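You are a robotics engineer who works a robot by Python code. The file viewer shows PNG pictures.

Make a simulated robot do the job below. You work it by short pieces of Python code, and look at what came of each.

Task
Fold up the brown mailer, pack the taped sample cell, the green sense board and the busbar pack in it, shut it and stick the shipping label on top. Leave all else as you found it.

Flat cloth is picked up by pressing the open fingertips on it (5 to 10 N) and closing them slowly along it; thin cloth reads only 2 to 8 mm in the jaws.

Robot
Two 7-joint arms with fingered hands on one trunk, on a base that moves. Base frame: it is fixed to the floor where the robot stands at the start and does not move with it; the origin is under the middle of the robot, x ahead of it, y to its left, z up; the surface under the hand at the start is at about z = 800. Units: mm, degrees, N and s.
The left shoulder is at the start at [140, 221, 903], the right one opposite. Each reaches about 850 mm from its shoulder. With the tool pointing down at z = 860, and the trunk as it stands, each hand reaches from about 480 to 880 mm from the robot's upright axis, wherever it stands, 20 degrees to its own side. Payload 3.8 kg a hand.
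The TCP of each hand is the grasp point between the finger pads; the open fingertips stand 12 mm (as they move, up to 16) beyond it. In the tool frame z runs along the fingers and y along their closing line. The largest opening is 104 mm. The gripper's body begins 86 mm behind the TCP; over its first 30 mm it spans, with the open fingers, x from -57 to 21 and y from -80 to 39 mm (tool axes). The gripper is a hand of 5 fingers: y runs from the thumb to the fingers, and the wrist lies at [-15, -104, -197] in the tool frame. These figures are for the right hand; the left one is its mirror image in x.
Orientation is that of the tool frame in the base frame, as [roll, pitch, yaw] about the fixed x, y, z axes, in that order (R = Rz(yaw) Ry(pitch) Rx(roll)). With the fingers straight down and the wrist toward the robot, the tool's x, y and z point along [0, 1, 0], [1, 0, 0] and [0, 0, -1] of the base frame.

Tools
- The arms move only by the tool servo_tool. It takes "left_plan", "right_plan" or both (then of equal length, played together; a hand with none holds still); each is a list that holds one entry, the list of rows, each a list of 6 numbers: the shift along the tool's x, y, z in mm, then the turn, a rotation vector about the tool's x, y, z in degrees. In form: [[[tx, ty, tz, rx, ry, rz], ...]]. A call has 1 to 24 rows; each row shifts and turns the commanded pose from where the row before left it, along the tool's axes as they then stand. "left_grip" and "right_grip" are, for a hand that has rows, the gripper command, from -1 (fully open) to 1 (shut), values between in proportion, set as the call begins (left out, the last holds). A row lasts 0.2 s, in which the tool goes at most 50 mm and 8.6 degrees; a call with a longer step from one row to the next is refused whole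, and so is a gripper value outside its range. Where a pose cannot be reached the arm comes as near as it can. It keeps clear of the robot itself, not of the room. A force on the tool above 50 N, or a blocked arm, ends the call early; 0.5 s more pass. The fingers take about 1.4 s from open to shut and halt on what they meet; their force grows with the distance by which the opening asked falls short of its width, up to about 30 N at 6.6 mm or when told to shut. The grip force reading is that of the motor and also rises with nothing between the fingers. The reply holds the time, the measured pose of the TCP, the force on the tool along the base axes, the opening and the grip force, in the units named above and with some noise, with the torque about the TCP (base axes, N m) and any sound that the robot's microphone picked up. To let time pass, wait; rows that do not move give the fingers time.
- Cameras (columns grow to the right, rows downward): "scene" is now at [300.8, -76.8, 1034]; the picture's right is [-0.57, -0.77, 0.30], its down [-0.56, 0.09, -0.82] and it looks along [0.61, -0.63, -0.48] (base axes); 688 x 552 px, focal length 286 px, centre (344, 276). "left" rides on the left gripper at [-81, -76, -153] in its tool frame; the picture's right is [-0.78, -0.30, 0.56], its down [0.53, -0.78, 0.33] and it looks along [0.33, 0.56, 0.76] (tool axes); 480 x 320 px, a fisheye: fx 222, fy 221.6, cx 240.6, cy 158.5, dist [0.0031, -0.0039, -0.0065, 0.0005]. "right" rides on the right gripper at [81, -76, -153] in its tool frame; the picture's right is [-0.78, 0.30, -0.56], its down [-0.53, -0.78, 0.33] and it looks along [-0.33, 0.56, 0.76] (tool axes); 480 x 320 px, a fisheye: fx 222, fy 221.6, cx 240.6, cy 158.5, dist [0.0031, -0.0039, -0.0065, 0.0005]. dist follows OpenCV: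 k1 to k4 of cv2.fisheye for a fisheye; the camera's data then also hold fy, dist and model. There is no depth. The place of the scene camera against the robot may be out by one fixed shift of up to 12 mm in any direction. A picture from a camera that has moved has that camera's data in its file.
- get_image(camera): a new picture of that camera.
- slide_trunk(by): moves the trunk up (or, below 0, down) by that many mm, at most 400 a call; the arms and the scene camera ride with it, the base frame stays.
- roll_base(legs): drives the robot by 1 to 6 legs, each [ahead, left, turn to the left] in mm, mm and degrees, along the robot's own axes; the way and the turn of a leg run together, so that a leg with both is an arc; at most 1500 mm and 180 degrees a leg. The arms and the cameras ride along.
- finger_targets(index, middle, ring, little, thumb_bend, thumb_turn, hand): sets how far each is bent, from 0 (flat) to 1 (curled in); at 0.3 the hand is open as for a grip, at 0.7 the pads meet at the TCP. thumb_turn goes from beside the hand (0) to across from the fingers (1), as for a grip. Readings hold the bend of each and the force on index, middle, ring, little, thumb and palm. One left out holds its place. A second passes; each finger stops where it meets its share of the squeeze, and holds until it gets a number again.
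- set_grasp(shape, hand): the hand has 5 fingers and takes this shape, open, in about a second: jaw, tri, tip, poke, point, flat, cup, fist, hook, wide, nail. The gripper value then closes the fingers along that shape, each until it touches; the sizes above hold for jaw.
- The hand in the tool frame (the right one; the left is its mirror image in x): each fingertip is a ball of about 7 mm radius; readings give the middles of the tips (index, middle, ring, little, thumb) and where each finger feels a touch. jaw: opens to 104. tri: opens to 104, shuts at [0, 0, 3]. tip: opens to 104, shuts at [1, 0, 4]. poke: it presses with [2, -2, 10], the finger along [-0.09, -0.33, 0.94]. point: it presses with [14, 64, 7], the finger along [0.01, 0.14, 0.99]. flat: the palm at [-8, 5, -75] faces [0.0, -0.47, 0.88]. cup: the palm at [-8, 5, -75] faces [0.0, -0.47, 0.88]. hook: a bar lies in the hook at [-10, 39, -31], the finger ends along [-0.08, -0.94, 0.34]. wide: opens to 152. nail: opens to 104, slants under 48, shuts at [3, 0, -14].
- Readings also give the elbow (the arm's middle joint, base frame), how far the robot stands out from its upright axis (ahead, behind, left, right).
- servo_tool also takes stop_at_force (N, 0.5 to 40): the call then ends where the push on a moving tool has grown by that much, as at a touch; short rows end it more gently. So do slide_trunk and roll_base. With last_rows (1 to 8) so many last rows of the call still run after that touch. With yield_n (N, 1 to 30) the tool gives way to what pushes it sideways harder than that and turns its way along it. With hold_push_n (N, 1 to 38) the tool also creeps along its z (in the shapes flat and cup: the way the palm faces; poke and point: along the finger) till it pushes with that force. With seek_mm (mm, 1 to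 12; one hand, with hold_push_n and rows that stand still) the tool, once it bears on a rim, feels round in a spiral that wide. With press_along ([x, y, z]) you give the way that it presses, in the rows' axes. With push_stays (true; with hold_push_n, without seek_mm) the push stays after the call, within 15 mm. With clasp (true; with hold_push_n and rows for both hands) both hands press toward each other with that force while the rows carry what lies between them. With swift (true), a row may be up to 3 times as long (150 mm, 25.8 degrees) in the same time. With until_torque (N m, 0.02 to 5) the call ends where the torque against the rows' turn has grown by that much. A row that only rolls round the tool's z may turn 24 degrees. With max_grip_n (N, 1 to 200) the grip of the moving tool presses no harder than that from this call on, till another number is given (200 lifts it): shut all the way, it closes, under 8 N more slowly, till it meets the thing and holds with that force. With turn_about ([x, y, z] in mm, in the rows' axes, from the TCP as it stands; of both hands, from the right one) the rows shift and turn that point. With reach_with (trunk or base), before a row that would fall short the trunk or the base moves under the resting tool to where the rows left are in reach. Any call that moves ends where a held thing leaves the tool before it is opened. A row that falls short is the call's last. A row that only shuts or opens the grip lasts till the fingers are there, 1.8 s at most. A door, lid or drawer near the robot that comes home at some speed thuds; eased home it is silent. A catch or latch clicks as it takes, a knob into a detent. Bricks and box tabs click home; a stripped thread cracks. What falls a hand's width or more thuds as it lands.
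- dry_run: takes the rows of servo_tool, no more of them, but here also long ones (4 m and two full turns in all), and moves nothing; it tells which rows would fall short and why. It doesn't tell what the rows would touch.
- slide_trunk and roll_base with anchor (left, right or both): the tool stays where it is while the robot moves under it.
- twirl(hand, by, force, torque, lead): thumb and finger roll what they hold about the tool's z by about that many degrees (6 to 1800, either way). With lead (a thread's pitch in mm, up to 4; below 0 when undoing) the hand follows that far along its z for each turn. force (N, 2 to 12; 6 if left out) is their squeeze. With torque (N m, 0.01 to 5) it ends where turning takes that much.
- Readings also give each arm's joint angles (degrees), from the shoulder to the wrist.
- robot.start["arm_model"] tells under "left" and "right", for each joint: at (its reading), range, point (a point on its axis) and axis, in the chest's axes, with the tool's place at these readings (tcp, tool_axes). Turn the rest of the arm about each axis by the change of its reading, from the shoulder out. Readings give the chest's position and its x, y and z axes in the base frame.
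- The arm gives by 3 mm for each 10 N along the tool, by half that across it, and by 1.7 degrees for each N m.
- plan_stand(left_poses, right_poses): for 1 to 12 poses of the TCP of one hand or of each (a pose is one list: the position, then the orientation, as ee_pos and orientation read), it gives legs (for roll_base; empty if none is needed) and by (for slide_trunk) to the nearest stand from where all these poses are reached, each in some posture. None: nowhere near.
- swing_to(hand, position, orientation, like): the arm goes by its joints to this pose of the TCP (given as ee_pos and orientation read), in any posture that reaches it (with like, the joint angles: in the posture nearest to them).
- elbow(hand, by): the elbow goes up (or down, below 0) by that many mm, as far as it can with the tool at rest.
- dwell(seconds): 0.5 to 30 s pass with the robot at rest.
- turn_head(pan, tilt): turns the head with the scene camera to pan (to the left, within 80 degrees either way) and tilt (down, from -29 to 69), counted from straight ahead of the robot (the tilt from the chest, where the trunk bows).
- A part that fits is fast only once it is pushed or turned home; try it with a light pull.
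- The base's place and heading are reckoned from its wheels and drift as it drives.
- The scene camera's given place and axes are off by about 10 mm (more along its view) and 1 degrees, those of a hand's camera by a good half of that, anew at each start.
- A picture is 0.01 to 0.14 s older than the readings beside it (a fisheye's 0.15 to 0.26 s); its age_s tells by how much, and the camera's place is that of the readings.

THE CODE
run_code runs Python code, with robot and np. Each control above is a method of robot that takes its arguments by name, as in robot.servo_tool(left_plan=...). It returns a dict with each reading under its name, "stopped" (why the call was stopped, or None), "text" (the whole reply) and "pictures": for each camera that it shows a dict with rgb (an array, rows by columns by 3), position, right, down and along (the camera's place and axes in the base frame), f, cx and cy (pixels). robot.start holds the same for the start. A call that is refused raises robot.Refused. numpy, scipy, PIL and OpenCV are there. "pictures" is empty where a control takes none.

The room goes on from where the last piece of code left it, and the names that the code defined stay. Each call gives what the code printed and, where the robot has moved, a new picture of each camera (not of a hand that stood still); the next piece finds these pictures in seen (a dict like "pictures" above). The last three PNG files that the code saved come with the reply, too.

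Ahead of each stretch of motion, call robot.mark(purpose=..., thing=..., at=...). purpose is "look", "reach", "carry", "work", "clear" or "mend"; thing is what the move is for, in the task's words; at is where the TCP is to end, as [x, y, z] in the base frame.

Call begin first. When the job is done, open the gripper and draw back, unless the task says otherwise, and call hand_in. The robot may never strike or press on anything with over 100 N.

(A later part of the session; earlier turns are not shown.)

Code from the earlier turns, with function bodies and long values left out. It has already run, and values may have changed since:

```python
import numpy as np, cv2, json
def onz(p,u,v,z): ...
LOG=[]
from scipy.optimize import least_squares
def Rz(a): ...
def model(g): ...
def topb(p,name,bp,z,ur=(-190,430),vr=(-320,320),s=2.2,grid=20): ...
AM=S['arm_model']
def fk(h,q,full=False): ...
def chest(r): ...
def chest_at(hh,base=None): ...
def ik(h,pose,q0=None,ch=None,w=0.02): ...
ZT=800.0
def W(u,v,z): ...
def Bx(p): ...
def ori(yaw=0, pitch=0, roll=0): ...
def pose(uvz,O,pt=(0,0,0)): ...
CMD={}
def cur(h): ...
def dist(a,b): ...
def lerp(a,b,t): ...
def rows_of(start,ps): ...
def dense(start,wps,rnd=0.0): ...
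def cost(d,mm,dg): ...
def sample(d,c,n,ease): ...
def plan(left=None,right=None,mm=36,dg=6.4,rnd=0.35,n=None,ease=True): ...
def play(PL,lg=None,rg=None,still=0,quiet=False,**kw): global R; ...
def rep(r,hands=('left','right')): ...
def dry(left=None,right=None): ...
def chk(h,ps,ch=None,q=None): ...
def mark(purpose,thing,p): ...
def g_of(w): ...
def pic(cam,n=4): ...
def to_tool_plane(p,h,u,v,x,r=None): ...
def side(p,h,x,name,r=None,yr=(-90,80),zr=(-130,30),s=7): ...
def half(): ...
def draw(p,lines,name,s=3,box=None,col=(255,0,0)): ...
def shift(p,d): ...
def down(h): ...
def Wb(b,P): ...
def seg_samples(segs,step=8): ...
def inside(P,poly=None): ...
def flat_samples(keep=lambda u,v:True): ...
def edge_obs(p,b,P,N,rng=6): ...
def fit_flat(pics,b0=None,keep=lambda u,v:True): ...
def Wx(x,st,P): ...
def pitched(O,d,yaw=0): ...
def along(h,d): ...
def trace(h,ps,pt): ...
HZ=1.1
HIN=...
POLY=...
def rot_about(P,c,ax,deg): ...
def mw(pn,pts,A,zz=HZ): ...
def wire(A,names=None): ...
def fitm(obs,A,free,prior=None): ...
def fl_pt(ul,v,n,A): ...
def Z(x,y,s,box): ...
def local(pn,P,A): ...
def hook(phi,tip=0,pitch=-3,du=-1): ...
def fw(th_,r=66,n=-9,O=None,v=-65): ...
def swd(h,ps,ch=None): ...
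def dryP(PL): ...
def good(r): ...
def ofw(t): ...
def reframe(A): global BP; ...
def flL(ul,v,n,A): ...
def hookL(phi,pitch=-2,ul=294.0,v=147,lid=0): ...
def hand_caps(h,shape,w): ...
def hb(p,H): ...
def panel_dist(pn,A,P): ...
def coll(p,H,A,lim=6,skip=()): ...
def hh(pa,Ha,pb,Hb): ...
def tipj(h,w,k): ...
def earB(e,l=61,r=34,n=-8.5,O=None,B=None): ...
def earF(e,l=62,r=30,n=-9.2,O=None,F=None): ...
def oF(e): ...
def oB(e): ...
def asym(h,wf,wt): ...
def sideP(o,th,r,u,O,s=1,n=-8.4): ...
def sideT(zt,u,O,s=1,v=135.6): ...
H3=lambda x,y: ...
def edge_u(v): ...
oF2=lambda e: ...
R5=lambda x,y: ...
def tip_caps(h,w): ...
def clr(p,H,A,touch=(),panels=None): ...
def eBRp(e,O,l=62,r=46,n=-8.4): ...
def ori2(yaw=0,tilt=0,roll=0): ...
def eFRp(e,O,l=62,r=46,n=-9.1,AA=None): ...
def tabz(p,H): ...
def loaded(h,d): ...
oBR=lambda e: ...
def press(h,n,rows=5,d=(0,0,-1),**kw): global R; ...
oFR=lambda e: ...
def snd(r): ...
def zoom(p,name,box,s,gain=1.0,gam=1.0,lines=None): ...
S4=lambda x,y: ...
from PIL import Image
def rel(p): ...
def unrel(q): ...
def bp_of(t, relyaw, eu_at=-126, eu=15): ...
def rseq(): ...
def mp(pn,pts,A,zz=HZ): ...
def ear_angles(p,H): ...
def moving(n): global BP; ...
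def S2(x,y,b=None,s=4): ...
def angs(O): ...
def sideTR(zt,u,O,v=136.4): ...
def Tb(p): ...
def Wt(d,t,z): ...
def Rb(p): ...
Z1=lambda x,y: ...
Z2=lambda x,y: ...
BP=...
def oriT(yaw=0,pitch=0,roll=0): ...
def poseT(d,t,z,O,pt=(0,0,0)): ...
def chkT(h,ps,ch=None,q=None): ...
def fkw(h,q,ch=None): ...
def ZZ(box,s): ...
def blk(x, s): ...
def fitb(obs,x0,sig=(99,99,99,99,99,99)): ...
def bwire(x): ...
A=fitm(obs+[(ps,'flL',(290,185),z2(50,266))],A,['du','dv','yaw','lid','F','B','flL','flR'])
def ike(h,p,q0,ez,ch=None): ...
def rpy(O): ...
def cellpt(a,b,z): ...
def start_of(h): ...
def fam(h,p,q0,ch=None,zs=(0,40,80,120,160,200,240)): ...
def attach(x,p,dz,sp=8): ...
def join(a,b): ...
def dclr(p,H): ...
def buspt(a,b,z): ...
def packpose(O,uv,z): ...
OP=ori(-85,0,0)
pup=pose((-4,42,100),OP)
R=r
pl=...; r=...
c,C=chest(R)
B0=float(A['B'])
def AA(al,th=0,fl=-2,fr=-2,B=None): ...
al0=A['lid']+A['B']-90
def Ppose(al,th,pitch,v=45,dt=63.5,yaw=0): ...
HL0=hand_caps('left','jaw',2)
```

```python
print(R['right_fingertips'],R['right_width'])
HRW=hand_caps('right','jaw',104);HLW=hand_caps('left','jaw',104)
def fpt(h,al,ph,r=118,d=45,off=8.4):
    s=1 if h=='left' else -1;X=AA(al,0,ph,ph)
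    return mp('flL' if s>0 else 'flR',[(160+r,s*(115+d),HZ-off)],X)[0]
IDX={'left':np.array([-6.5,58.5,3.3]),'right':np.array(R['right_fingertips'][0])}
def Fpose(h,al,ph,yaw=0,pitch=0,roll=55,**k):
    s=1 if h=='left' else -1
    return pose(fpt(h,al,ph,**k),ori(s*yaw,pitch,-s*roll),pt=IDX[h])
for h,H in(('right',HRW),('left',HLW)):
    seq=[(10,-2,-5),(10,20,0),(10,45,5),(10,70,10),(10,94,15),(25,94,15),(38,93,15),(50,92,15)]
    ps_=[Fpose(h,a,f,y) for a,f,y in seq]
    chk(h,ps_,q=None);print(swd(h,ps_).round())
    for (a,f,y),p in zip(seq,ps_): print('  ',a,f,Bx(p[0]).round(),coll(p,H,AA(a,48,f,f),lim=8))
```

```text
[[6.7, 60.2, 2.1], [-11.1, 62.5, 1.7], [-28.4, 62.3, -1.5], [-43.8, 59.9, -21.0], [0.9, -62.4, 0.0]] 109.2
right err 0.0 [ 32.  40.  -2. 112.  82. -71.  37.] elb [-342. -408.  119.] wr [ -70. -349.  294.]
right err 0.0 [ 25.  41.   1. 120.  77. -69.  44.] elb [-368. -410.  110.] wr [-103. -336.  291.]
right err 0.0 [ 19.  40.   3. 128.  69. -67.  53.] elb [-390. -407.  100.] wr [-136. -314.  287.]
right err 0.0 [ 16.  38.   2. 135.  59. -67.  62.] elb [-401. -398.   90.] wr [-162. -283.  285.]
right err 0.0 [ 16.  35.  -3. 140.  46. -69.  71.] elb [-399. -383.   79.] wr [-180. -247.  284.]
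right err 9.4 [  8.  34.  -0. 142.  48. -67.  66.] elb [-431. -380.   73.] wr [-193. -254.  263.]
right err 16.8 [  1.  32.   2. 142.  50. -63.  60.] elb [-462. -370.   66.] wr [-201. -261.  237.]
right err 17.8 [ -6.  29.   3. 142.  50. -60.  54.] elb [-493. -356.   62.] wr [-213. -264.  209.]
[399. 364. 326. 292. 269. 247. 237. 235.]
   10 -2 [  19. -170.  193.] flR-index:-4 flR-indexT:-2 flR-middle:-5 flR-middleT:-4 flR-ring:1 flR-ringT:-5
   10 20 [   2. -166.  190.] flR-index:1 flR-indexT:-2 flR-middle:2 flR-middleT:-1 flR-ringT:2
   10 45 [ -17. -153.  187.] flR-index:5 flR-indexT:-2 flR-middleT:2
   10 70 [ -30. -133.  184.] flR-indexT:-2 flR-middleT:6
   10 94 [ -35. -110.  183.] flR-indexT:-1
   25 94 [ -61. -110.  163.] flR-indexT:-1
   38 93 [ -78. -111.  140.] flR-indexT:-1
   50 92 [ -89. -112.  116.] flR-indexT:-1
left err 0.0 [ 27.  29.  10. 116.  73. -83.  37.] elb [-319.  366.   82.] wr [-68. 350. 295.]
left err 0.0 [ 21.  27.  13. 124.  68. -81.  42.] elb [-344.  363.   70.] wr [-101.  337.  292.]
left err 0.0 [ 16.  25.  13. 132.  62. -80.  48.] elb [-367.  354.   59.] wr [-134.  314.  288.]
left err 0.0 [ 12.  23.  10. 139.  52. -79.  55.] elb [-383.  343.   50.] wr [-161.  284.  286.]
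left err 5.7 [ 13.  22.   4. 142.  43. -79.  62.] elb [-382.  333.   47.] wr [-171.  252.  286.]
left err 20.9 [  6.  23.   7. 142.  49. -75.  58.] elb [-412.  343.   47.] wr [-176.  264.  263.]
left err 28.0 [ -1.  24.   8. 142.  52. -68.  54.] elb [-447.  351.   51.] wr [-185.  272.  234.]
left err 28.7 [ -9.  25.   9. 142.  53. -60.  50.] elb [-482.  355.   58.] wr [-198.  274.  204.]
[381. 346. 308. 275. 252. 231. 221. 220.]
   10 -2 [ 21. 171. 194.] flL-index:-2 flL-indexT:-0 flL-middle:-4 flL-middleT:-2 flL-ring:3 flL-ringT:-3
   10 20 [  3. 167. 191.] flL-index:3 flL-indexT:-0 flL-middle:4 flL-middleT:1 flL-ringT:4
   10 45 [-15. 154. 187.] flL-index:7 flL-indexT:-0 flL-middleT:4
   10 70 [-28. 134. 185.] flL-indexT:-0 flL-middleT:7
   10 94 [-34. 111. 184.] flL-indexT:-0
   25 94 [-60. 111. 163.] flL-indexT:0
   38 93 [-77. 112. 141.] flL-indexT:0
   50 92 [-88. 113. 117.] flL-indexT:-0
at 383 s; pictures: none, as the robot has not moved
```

```python
def Cpose(al,th,pitch,v=0,dt=45,w=56):
    X=AA(al,th);p=mp('tuck',[(322+dt,v,HZ-9.1)],X)[0]
    t=w/104;th_=np.array([0,-8-51.5*t,3-t]);return pose(p,ori(0,pitch,0),pt=th_)
def fing_h(p,al,w):
    t=w/104;c=Bx(p[0]+p[1]@np.array([11,7+51.5*t,4.6-.7*t]));X=AA(al)
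    o=mp('lid',[(160,0,0),(161,0,0),(160,0,-1)],X);return ((c-o[0])@(o[1]-o[0])).round(1),((c-o[0])@(o[2]-o[0])-7.3).round(1)
for w in(45,56,66):
    H=hand_caps('left','jaw',w)
    for al in(50,69):
        pit=least_squares(lambda x:Bx(Cpose(al,105,x[0],w=w)[0]+Cpose(al,105,x[0],w=w)[1]@np.array([11,7+51.5*w/104,4.3]))@np.array([np.cos(np.radians(al)),0,np.sin(np.radians(al))])-mp('lid',[(200,0,-7.3)],AA(al))[0]@np.array([np.cos(np.radians(al)),0,np.sin(np.radians(al))]),[20]).x[0]
        p=Cpose(al,105,pit,w=w);print(w,al,round(pit,1),Bx(p[0]).round(),fing_h(p,al,w),coll(p,H,AA(al,105,90,90),lim=8),'tip',mp('tuck',[(394,0)],AA(al,105)).round())
for hh_ in(260,300):
    ch=chest_at(hh_);print('trunk',hh_,Bx(ch[0]).round())
    ps_=[Ppose(al0+(-3-al0)*t,106*t,30+62*t) for t in np.linspace(0,1,4)];chk('left',ps_,ch,q=[60,30,-20,100,20,-80,0]);print(swd('left',ps_,ch).round())
    for h in('right','left'):
        ps_=[Fpose(h,a,f,y) for a,f,y in [(10,-2,-5),(10,94,10),(50,92,10)]];chk(h,ps_,ch);print(swd(h,ps_,ch).round())
    ps_=[Cpose(50,48,10),Cpose(50,105,10),Cpose(69,105,29),pose((-55,0,95),ori(0,8))];chk('left',ps_,ch,q=[60,30,-20,100,20,-80,0]);print(swd('left',ps_,ch).round())
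```

```text
45 50 27.2 [-36.  -0. 162.] (np.float64(134.4), np.float64(0.0)) lid-indexT:0 lid-littleT:7 lid-middleT:0 lid-ringT:2 tuck-thumbT:-0 tip [[-65.   0. 118.]]
45 69 46.2 [-56.  -0. 117.] (np.float64(134.4), np.float64(0.0)) lid-indexT:0 lid-littleT:7 lid-middleT:0 lid-ringT:2 tuck-thumbT:-0 tip [[-69.   0.  66.]]
56 50 11.8 [-27.   0. 156.] (np.float64(114.2), np.float64(0.0)) lid-indexT:0 lid-middleT:0 lid-ringT:3 tuck-thumbT:-0 tip [[-65.   0. 118.]]
56 69 30.8 [-46.  -0. 114.] (np.float64(114.2), np.float64(0.0)) lid-indexT:0 lid-middleT:0 lid-ringT:3 tuck-thumbT:-0 tip [[-69.   0.  66.]]
66 50 3.8 [-21.  -0. 151.] (np.float64(99.9), np.float64(0.1)) lid-indexT:1 lid-middleT:0 lid-ringT:3 tuck-thumbT:-0 tip [[-65.   0. 118.]]
66 69 22.8 [-39.   0. 111.] (np.float64(99.9), np.float64(0.1)) lid-indexT:1 lid-middleT:0 lid-ringT:3 tuck-thumbT:-0 tip [[-69.   0.  66.]]
trunk 260 [-507.   11.  412.]
left err 0.0 [ 42.  12. -36. 120. -10. -91.  38.] elb [-262.  266.  195.] wr [-138.   60.  420.]
left err 0.0 [ 30.  22. -45. 127. -34. -73.  53.] elb [-315.  315.  168.] wr [-186.   60.  332.]
left err 0.0 [ 27.  30. -57. 119. -68. -64.  83.] elb [-338.  351.  171.] wr [-194.   60.  225.]
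left err 0.0 [ 33.  29. -68.  97. -97. -74. 112.] elb [-317.  341.  178.] wr [-157.   60.  116.]
[364. 331. 365. 454.]
right err 0.0 [ 22.  35.  -5. 100.  80. -66.  23.] elb [-380. -378.  188.] wr [ -70. -349.  294.]
right err 0.0 [  3.  25.  -2. 126.  51. -60.  46.] elb [-458. -335.  144.] wr [-168. -265.  284.]
right err 0.0 [-15.  25.  -0. 129.  52. -50.  37.] elb [-538. -331.  149.] wr [-223. -266.  217.]
[445. 337. 324.]
left err 0.0 [ 16.  30.   3. 105.  74. -69.  25.] elb [-371.  373.  168.] wr [-68. 350. 295.]
left err 0.0 [ -1.  18.   3. 129.  45. -64.  45.] elb [-452.  322.  131.] wr [-167.  266.  285.]
left err 0.0 [-19.  17.   4. 132.  48. -52.  35.] elb [-537.  319.  141.] wr [-221.  267.  218.]
[425. 320. 308.]
left err 0.0 [  34.    8.  -45.  122.   -8. -105.   45.] elb [-297.  246.  166.] wr [-183.   15.  371.]
left err 0.0 [ 31.  10. -45. 117.  -9. -97.  46.] elb [-308.  256.  159.] wr [-164.   15.  331.]
left err 0.0 [ 22.  21. -58. 121. -32. -81.  63.] elb [-356.  307.  145.] wr [-232.   15.  235.]
left err 0.0 [ 25.  15. -50. 118. -11. -92.  52.] elb [-337.  278.  147.] wr [-186.   15.  276.]
[353. 374. 359. 373.]
trunk 300 [-525.   12.  453.]
left err 0.0 [ 34.  13. -37. 116. -12. -83.  40.] elb [-297.  273.  225.] wr [-138.   60.  420.]
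left err 0.0 [ 23.  22. -45. 121. -38. -65.  58.] elb [-349.  315.  202.] wr [-186.   60.  332.]
left err 0.0 [ 22.  28. -57. 111. -74. -61.  91.] elb [-361.  343.  208.] wr [-194.   60.  225.]
left err 0.0 [  29.   24.  -69.   86. -101.  -76.  120.] elb [-333.  321.  213.] wr [-157.   60.  116.]
[382. 359. 402. 495.]
right err 0.0 [ 19.  31.  -7.  92.  80. -63.  15.] elb [-391. -362.  224.] wr [ -70. -349.  294.]
right err 0.0 [ -1.  21.  -3. 118.  51. -56.  38.] elb [-476. -316.  180.] wr [-168. -265.  284.]
right err 0.0 [-16.  22.  -2. 120.  55. -46.  29.] elb [-547. -315.  184.] wr [-223. -266.  217.]
[475. 372. 365.]
left err 0.0 [ 14.  32.  -3.  97.  78. -62.  19.] elb [-387.  383.  218.] wr [-68. 350. 295.]
left err 0.0 [ -5.  20.  -0. 122.  47. -56.  41.] elb [-471.  330.  176.] wr [-167.  266.  285.]
left err 0.0 [-20.  20.  -0. 123.  50. -45.  32.] elb [-542.  332.  185.] wr [-221.  267.  218.]
[455. 355. 350.]
left err 0.0 [ 27.  10. -45. 117.  -9. -97.  46.] elb [-329.  256.  201.] wr [-183.   15.  371.]
left err 0.0 [ 25.  11. -46. 111.  -9. -89.  48.] elb [-336.  262.  198.] wr [-164.   15.  331.]
left err 0.0 [ 16.  20. -57. 113. -35. -73.  66.] elb [-383.  303.  184.] wr [-232.   15.  235.]
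left err 0.0 [ 20.  15. -50. 110. -11. -84.  54.] elb [-361.  279.  188.] wr [-186.   15.  276.]
[375. 400. 393. 404.]
at 383 s; pictures: none, as the robot has not moved
```

```python
ppin=Ppose(al0,0,30)
mark('reach','brown mailer: tuck flap of the lid',ppin)
r=robot.slide_trunk(by=110,anchor='both');R=r;LOG.append(r);CMD.clear();rep(r)
print(r['trunk travel left (down, up)'])
ps=pic('scene');draw(ps,wire(A),'b.png',s=4,box=(200,60,480,350))
```

```text
t 385.0 stopped: None
left uvz [ -5.4  41.2 100.9] F [-0.3 -0.2 -0.1] T [0.02, -0.01, 0.02] w 65.6 ff [0.1, 0.0, 0.0, 0.0, 0.1, 0.0] q [47, 29, -46, 88, 75, -74, -45] elb [-260.  346.  252.]
   index [-7.7  0.9 97.1] mid [ 9.   2.3 96.7] thumb [-8.9 82.2 98.4]
right uvz [  -1.2 -293.6  186. ] F [ 0.1  0.  -0.4] T [0.01, 0.0, 0.03] w 109.2 ff [0.1, 0.0, 0.1, 0.0, 0.0, 0.0] q [16, 52, -5, 110, 67, -65, -13] elb [-418. -445.  263.]
   index [  47.1 -257.8  193.9] mid [  57.9 -272.1  194.6] thumb [ -54.9 -323.7  175.7]
  * stops so far 1, the hardest at 56 N
[-307.0, 149.0]
at 385 s; pictures: scene, b.png
```

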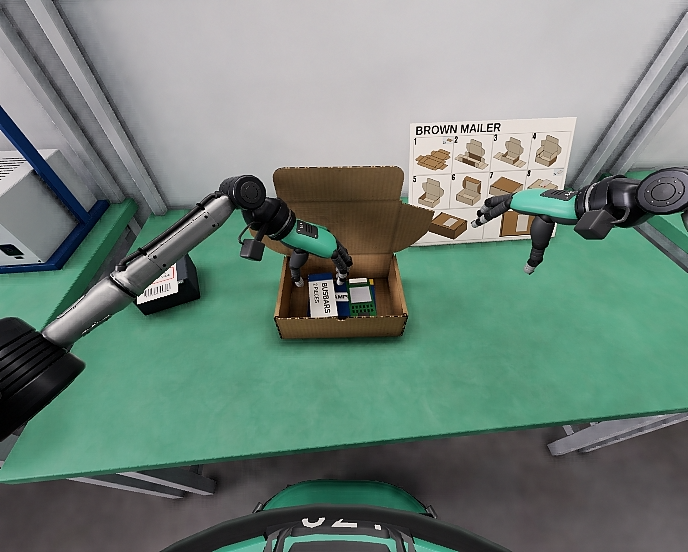

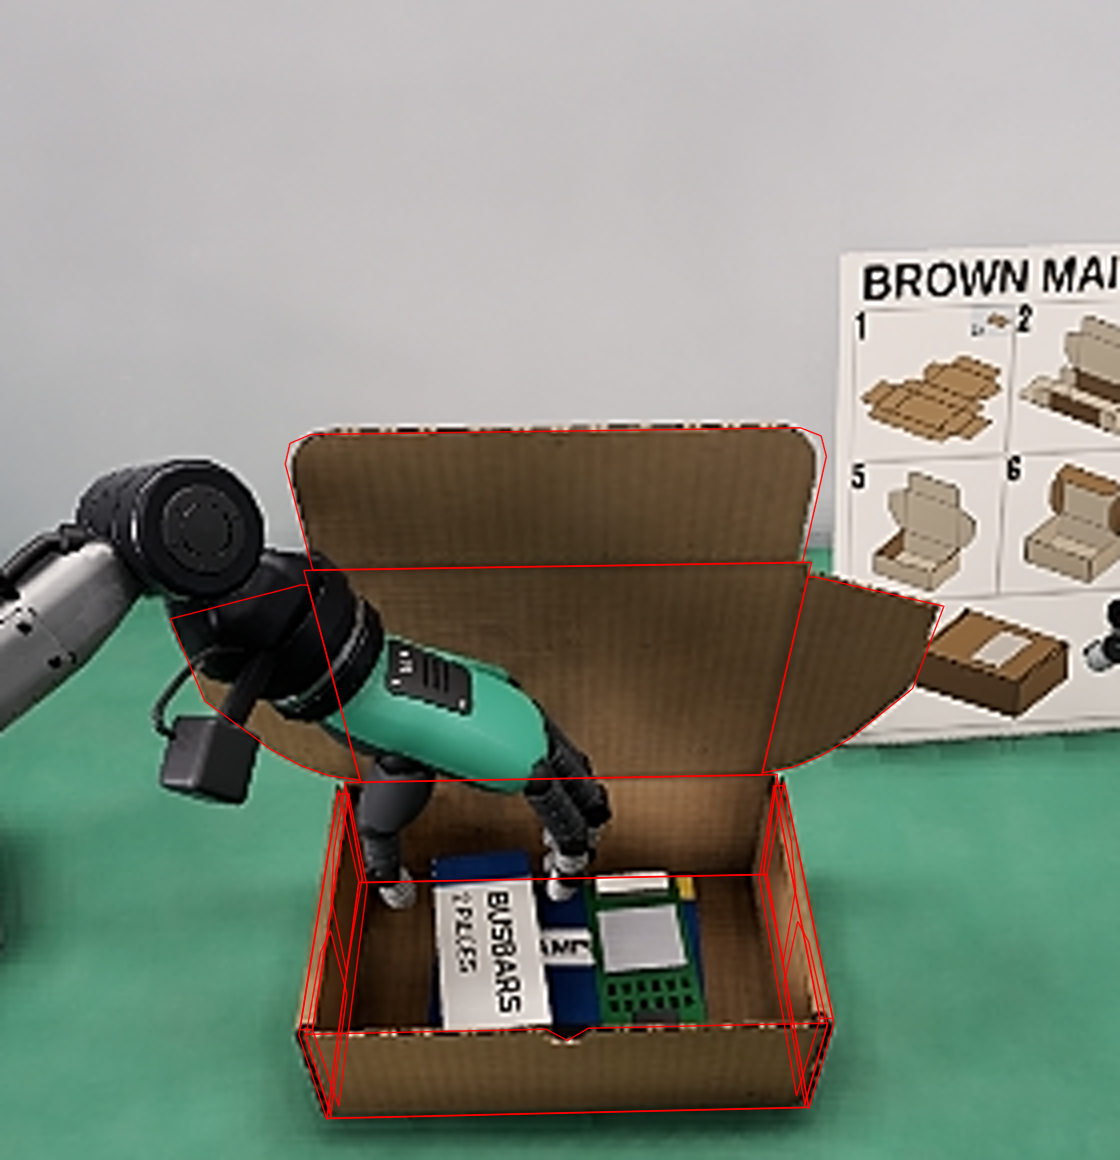

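```python
HL44=hand_caps('left','jaw',46);HL66=hand_caps('left','jaw',66)
A0=AA(al0)
ppre=(ppin[0]-ppin[1][:,2]*32,ppin[1])
wl=[pose((-32,48,150),ori(-68,6)),pose((-30,50,270),ori(-22,24)),pose((2,46,336),ori(0,30)),ppre]
pr1=Fpose('right',al0,-2,-12,d=95,off=24);pr2=Fpose('right',al0,-2,-12,d=46,off=19)
PL=plan(left=wl,right=[pr1,pr2],mm=34,dg=6.6)
for a,b in zip(PL['left'],PL['right']):
    print(Bx(a[0]).round(),coll(a,HL66,A0,lim=12),'|',Bx(b[0]).round(),coll(b,HRW,A0,lim=10))
print(dryP(PL))
```

```text
[-12.  43. 113.]  | [   1. -290.  187.] 
[-19.  45. 126.]  | [   3. -286.  187.] 
[-26.  46. 141.]  | [   6. -282.  188.] 
[-30.  48. 156.]  | [   9. -277.  188.] 
[-31.  48. 174.]  | [  12. -272.  189.] 
[-31.  49. 192.]  | [  16. -266.  190.] 
[-31.  49. 212.]  | [  19. -260.  191.] 
[-31.  49. 232.]  | [  23. -253.  192.] 
[-29.  50. 252.]  | [  27. -247.  193.] 
[-26.  49. 271.]  | [  31. -240.  194.] 
[-20.  49. 290.]  | [  34. -233.  195.] 
[-12.  48. 308.]  | [  36. -224.  195.] 
[ -3.  47. 323.]  | [  37. -210.  195.] 
[ 12.  46. 334.]  | [  35. -194.  195.] flR-middleT:9
[ 35.  45. 329.]  | [  32. -178.  195.] flR-index:8 flR-indexT:9 flR-middle:8 flR-middleT:8 flR-ringT:8
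15 rows; every row is in reach
left shoulder-wrist 295 468; right shoulder-wrist 413 504; 
True
at 385 s; pictures: scene
```

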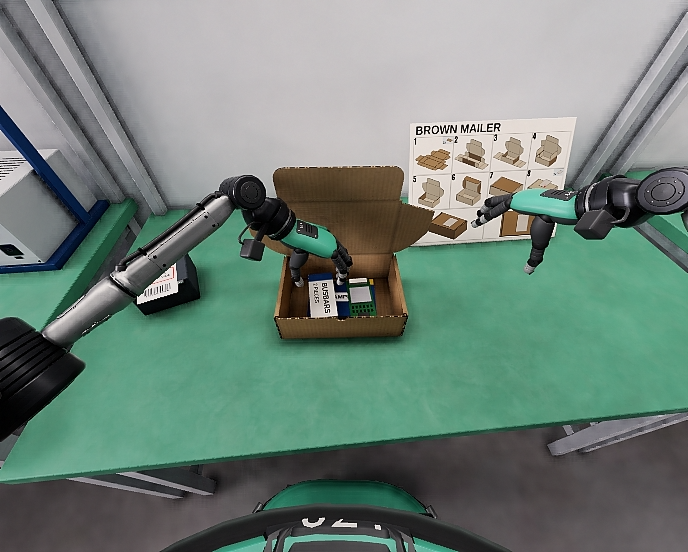

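```python
pr1=Fpose('right',1,-2,-12,d=95,off=22);pr2=Fpose('right',1,-2,-12,d=46,off=18)
PL=plan(left=wl,right=[pr1,pr2],mm=34,dg=6.6)
print([coll(b,HRW,A0,lim=10) for b in PL['right'] if coll(b,HRW,A0,lim=10)])
if dryP(PL):
    mark('reach','brown mailer: tuck flap and right flap of the lid',ppre)
    r=play(PL,lg=g_of(46),still=1)
    pl=pic('left');ps=pic('scene');pr=pic('right')
    draw(pl,wire(A0,['lid','tuck','flL','flR','B','F']),'a.png',s=3);draw(pr,wire(A0,['lid','tuck','flL','flR','B','F']),'b.png',s=3)
```

```text
[]
15 rows; every row is in reach
left shoulder-wrist 295 468; right shoulder-wrist 414 518; 
left err [2.8 0.4]; right err [1.2 0.2]; 
t 388.7 stopped: None
left uvz [ 34.3  42.3 328.3] F [-0.3 -0.9 -1.5] T [-0.04, -0.01, -0.02] w 45.3 ff [0.0, 0.0, 0.0, 0.0, 0.0, 0.0] q [47, 19, -42, 123, -4, -94, 46] elb [-248.  300.  242.]
   index [ 62.3  36.1 340.5] mid [ 62.5  53.7 339.4] thumb [  9.9  42.7 310.5]
right uvz [  48.6 -177.9  192.4] F [0.1 0.7 0.3] T [0.0, 0.01, 0.04] w 109.2 ff [0.0, 0.0, 0.1, 0.0, 0.1, 0.0] q [32, 31, -10, 83, 85, -71, 9] elb [-338. -365.  223.]
   index [ 106.3 -159.8  196.6] mid [ 110.7 -169.7  182.3] thumb [ -12.5 -190.5  193.2]
  * left joints allow a turn about the tool's z of [240.0, -60.0]
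  * right joints allow a turn about the tool's z of [130.0, -70.0]
  * stops so far 1, the hardest at 56 N
at 389 s; pictures: scene, right, left, a.png, b.png
```

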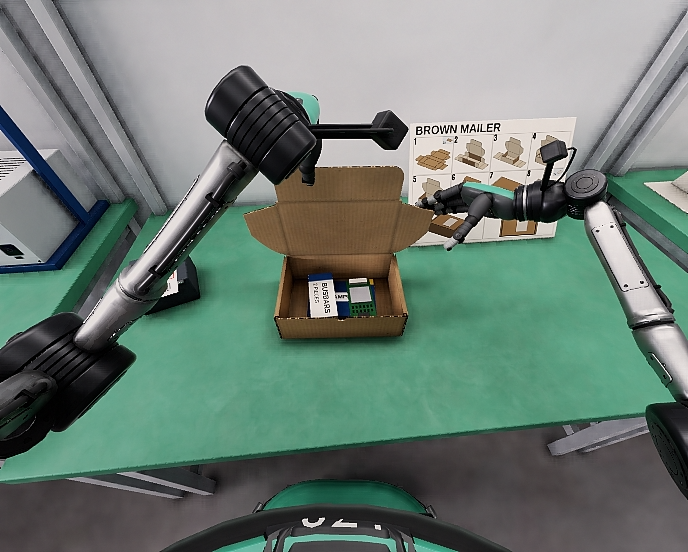

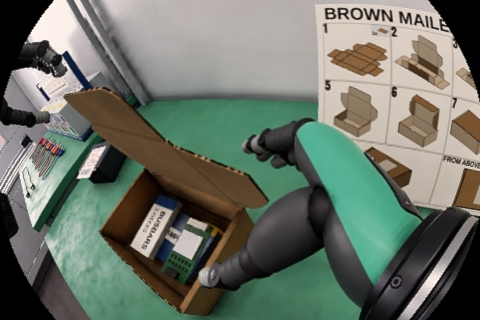

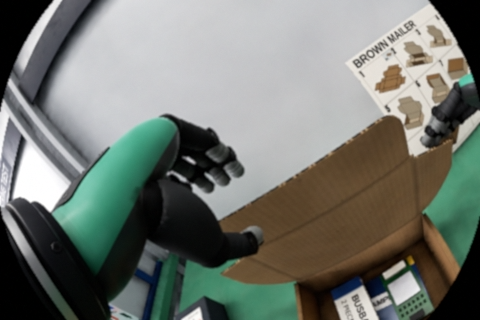

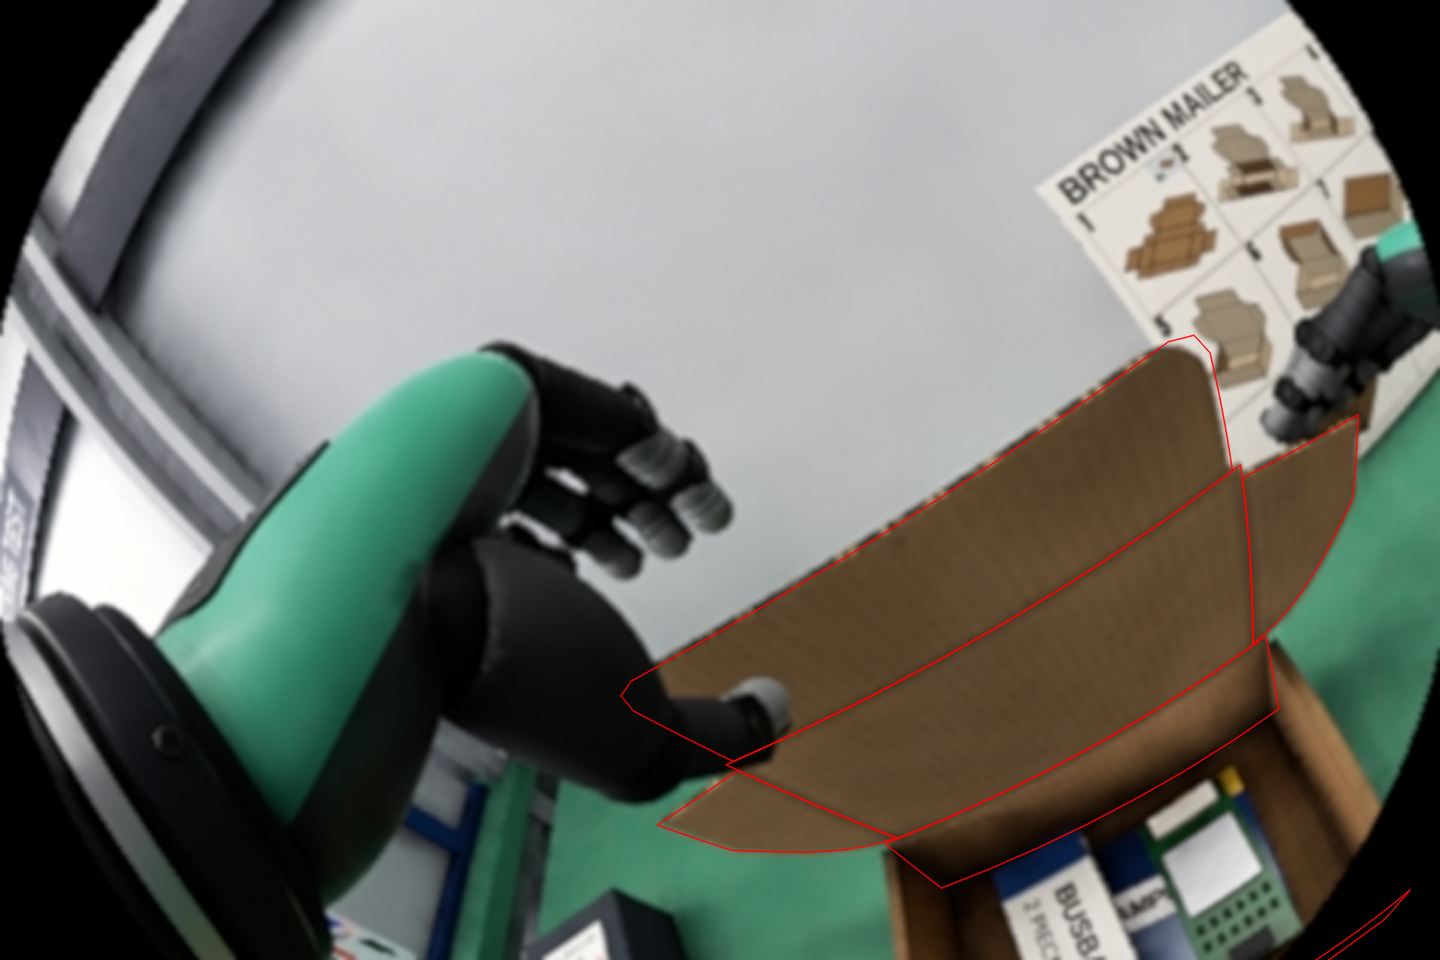

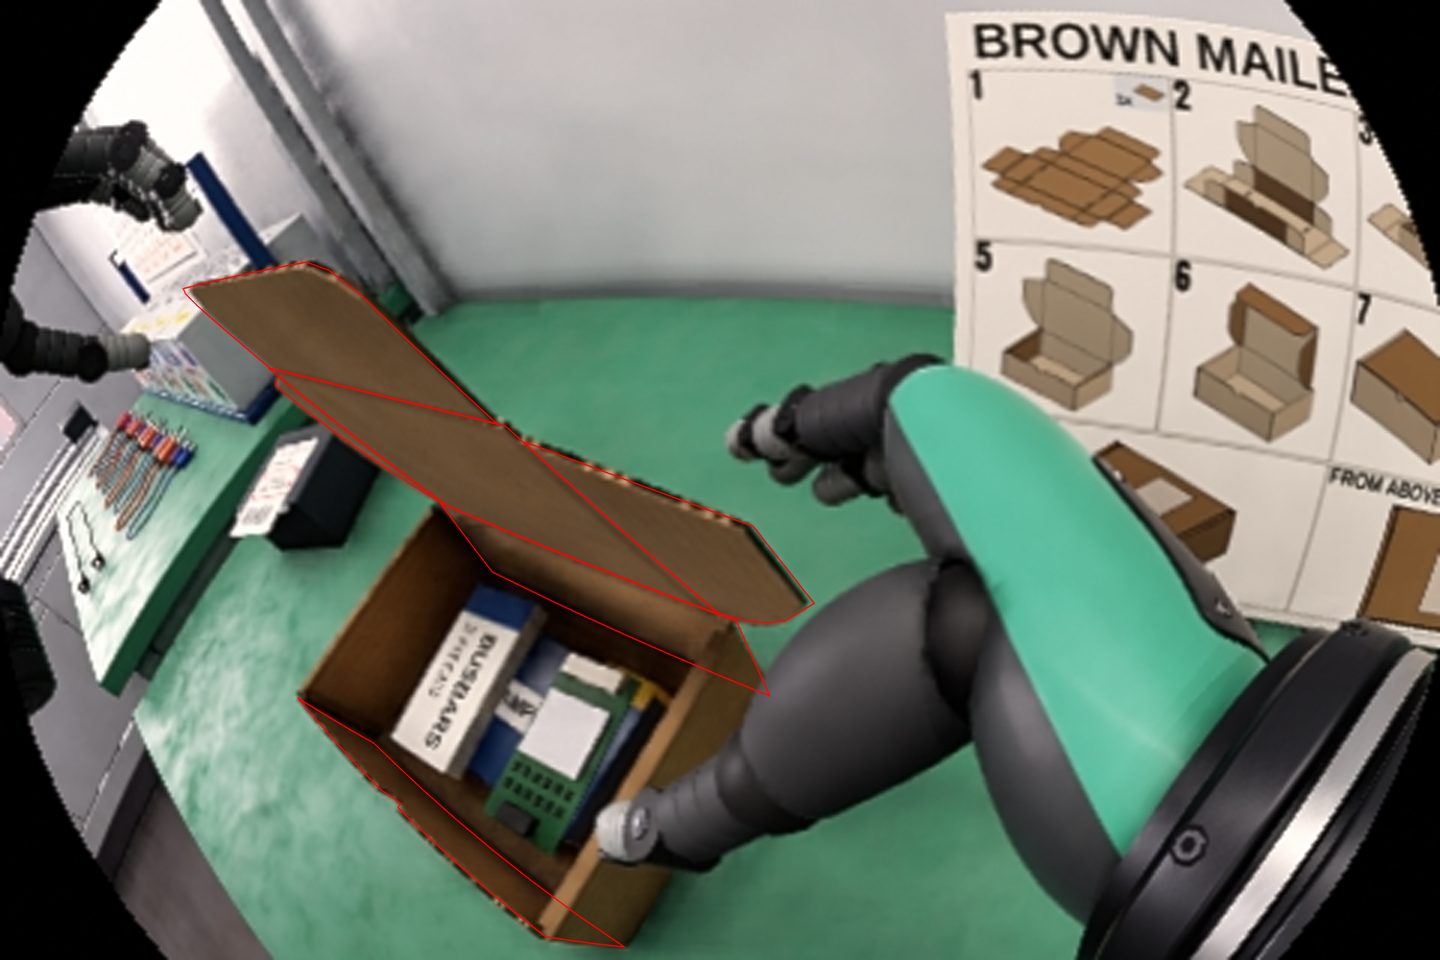

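```python
ppin=Ppose(al0,0,30,v=43,dt=62.5)
r=play(plan(left=[ppin],mm=14),quiet=True)
r=robot.servo_tool(left_plan=[[[0]*6]],left_grip=1,max_grip_n=22);R=r;LOG.append(r);rep(r,['left'])
pl=pic('left');pr=pic('right')
X=AA(5,15);draw(pr,wire(X,['lid','tuck','flL','flR','B','F']),'b.png',s=3)
```

```text
t 393.1 stopped: None
left uvz [ 49.6  45.1 300.7] F [0.5 2.7 0. ] T [0.18, 0.02, -0.12] w 0.1 ff [8.9, 4.1, 4.2, 3.5, 18.0, 0.1] q [44, 20, -43, 120, -5, -89, 47] elb [-261.  302.  232.]
   index [ 53.1  37.3 300.2] mid [ 54.4  55.3 300.8] thumb [ 42.7  44.7 295. ]
  * left_mean force [0.06, 0.32, 0.11]
  * left_touch [[-7.2, -1.3, 2.4], [9.4, -0.8, 1.9], [28.8, 0.2, -1.5], [42.6, 0.6, -7.3], [-0.2, -4.9, 4.0]]
  * right_mean force [0.07, 0.02, 0.11]
  * left joints allow a turn about the tool's z of [240.0, -70.0]
  * stops so far 1, the hardest at 56 N
at 393 s; pictures: scene, left, b.png
```

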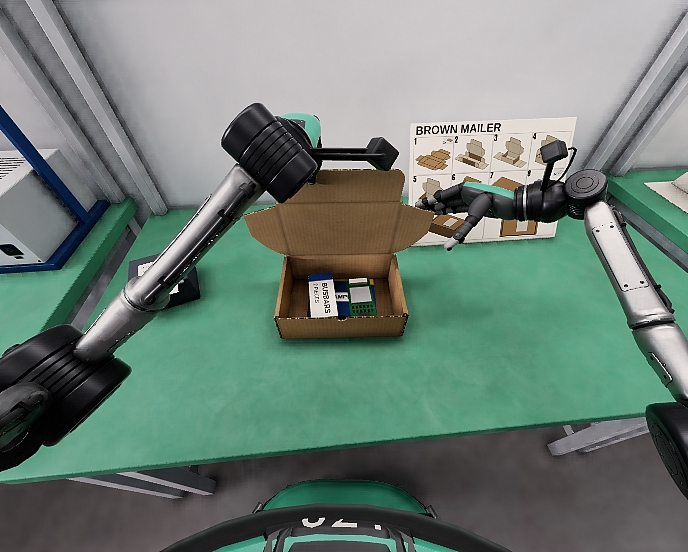

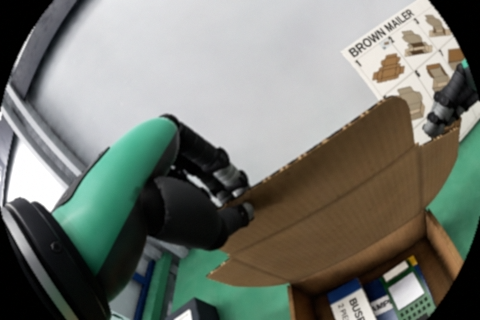

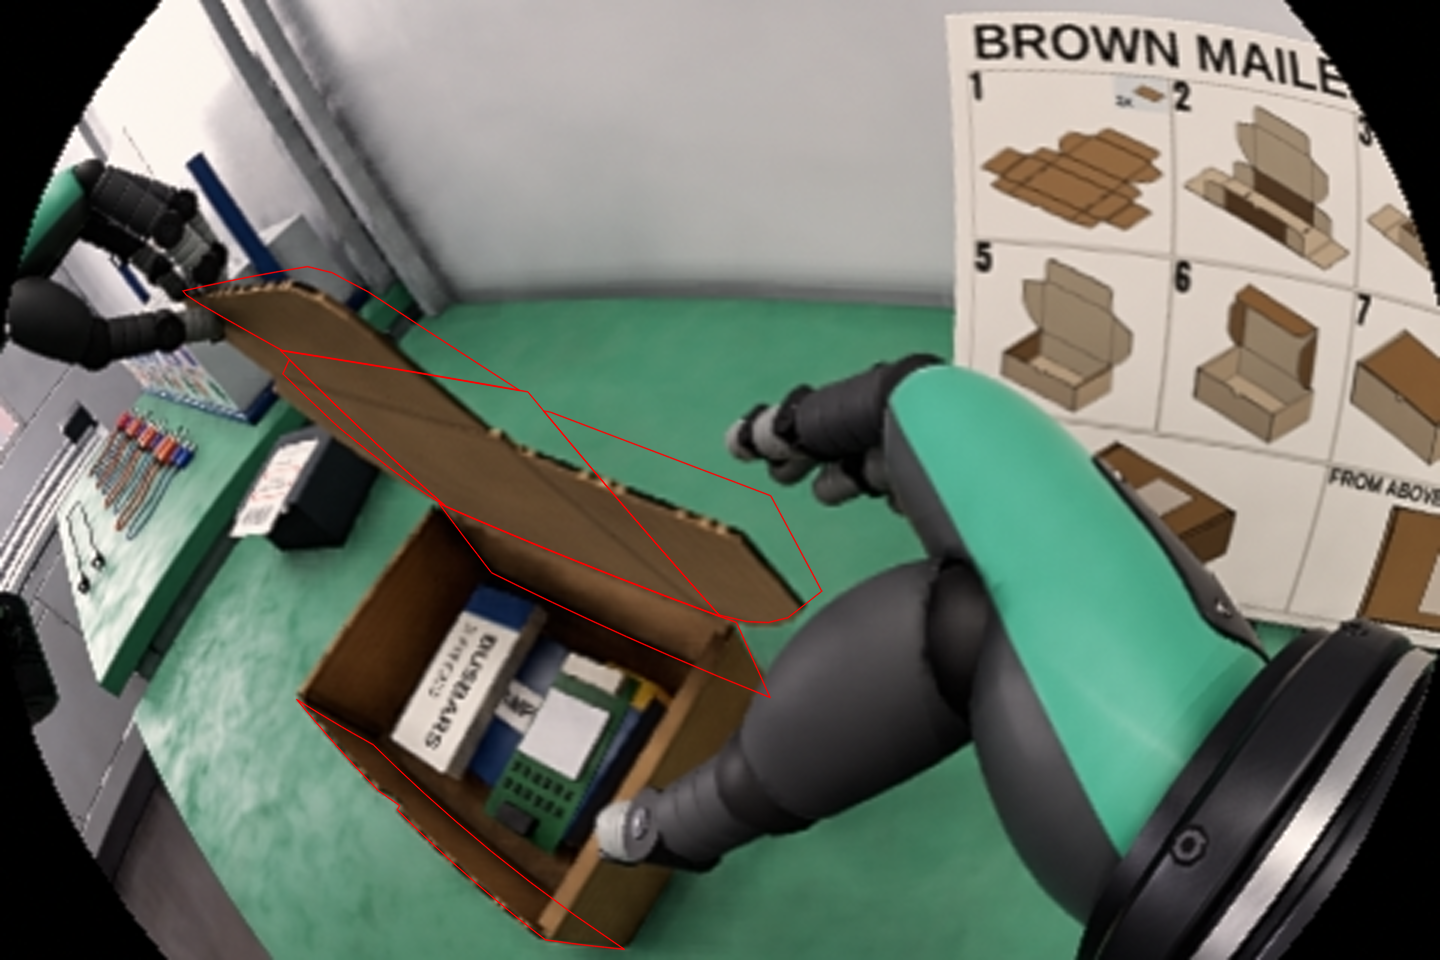

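```python
def Pw(al,th,pit): 
    X=AA(al,th);p=mp('tuck',[(322+59.5,44)],X)[0]
    return pose(p,ori(0,pit,0),pt=(0,-2.5,3.2))
print(Bx(Pw(10.3,1,30)[0]))
pend=Pw(3,106,96)
mark('work','brown mailer: crease the tuck flap',pend)
PL=plan(left=[Pw(11.5,8,42),Pw(11.5,20,53),Pw(10.5,34,63)],mm=12,dg=6,ease=False)
if dryP(PL):
    r=play(PL)
    pr=pic('right');X=AA(10.5,34);draw(pr,wire(X,['lid','tuck','flL','flR','B','F']),'b.png',s=3)
```

```text
[ 49.55  44.   300.94]
6 rows; every row is in reach
left shoulder-wrist 332 351; 
left err [5.5 0.5]; 
t 394.8 stopped: None
left uvz [ 14.6  42.2 289.4] F [-2.5  1.8  6.1] T [0.41, 0.24, -0.13] w 0.9 ff [14.0, 5.5, 5.6, 5.2, 26.9, 0.0] q [29, 32, -57, 125, -53, -68, 74] elb [-328.  355.  204.]
   index [ 19.6  38.9 292.9] mid [ 20.8  51.8 292.7] thumb [ 11.9  41.9 280.9]
  * left_touch [[-3.3, 3.8, -4.5], [9.9, 0.6, 0.1], [26.5, 2.5, -1.7], [45.3, 3.5, -6.6], [1.9, -5.2, 4.0]]
  * left joints allow a turn about the tool's z of [320.0, -80.0]
  * stops so far 1, the hardest at 56 N
at 395 s; pictures: scene, left, b.png
```

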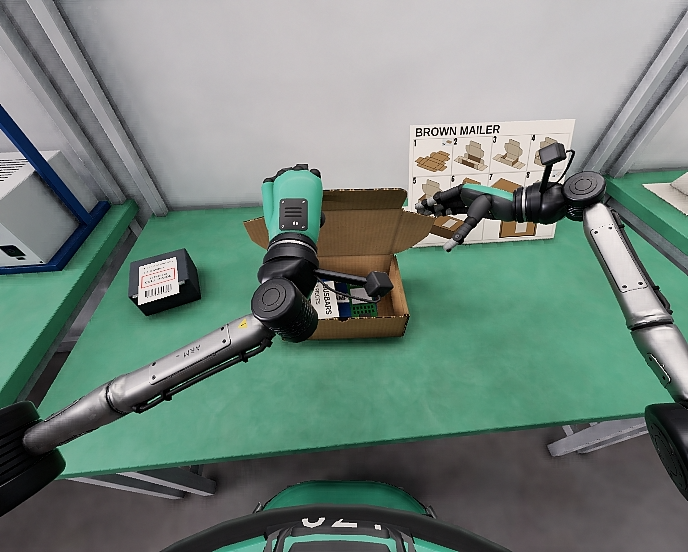

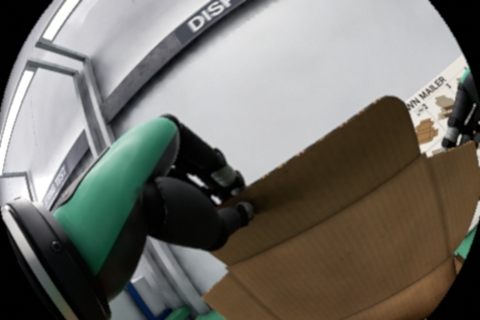

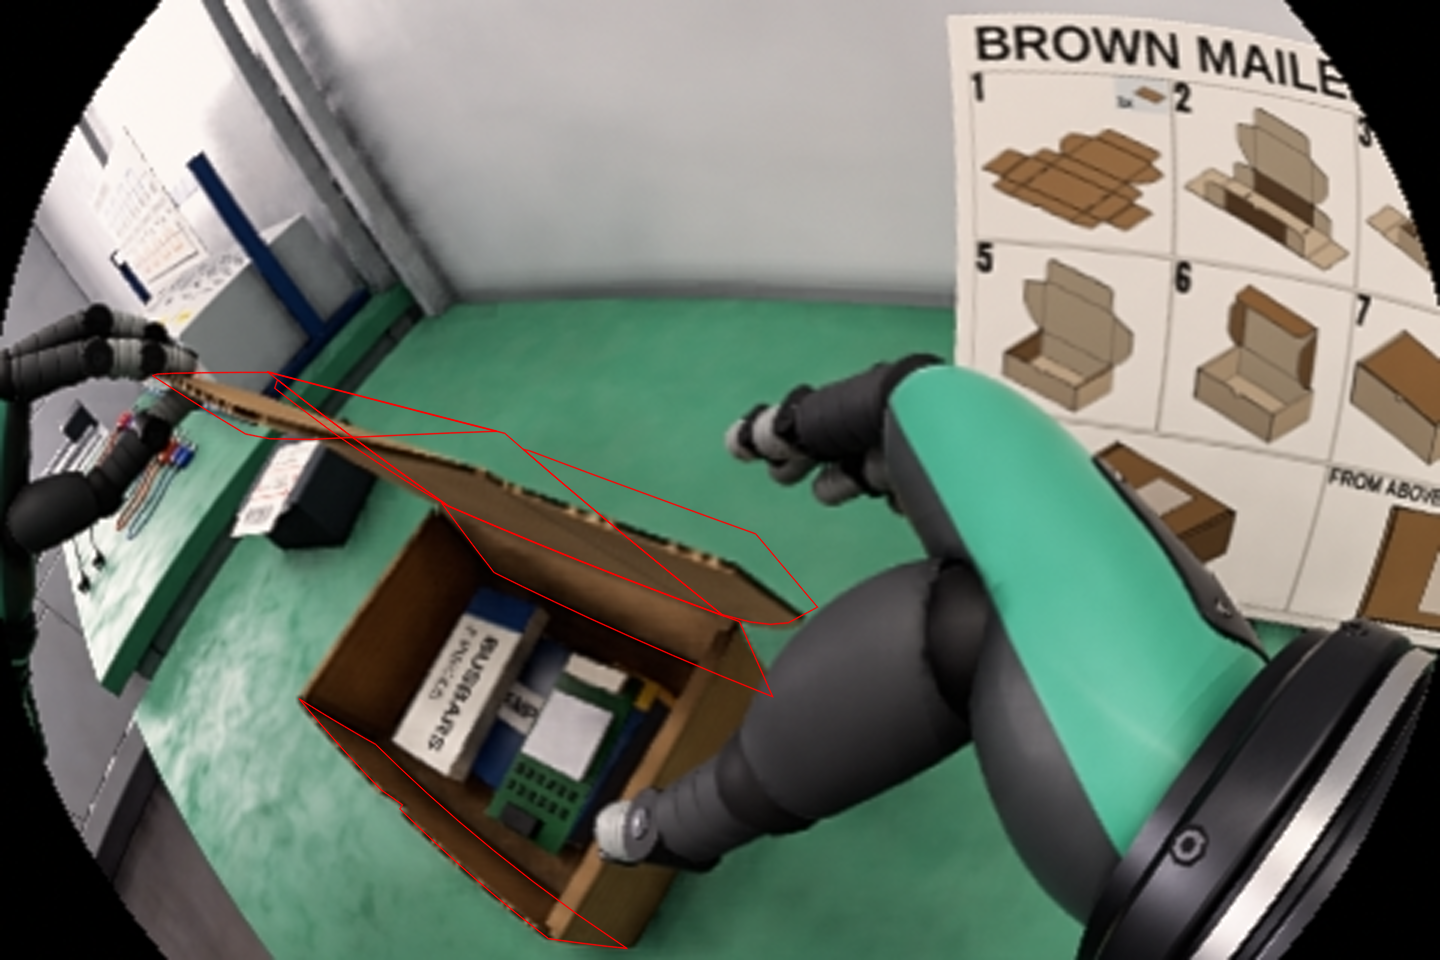

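```python
pl=pic('left');ps=pic('scene')
ims=[]
for al,th in((15,17),(13.5,23)):
    X=AA(al,th);ims.append(draw(pr,wire(X,['lid','tuck','flR']),None,s=4,box=(30,90,290,230)))
Image.fromarray(np.vstack(ims)).save('a.png')
X=AA(15,17);draw(pl,wire(X,['lid','tuck','flR','flL']),'b.png',s=3)
zoom(pr,'c.png',(30,90,290,230),5)
print(Rz(BP[2]).T@np.array(R['left_torque']))
```

```text
[ 0.35  0.32 -0.13]
at 395 s; pictures: a.png, b.png, c.png
```

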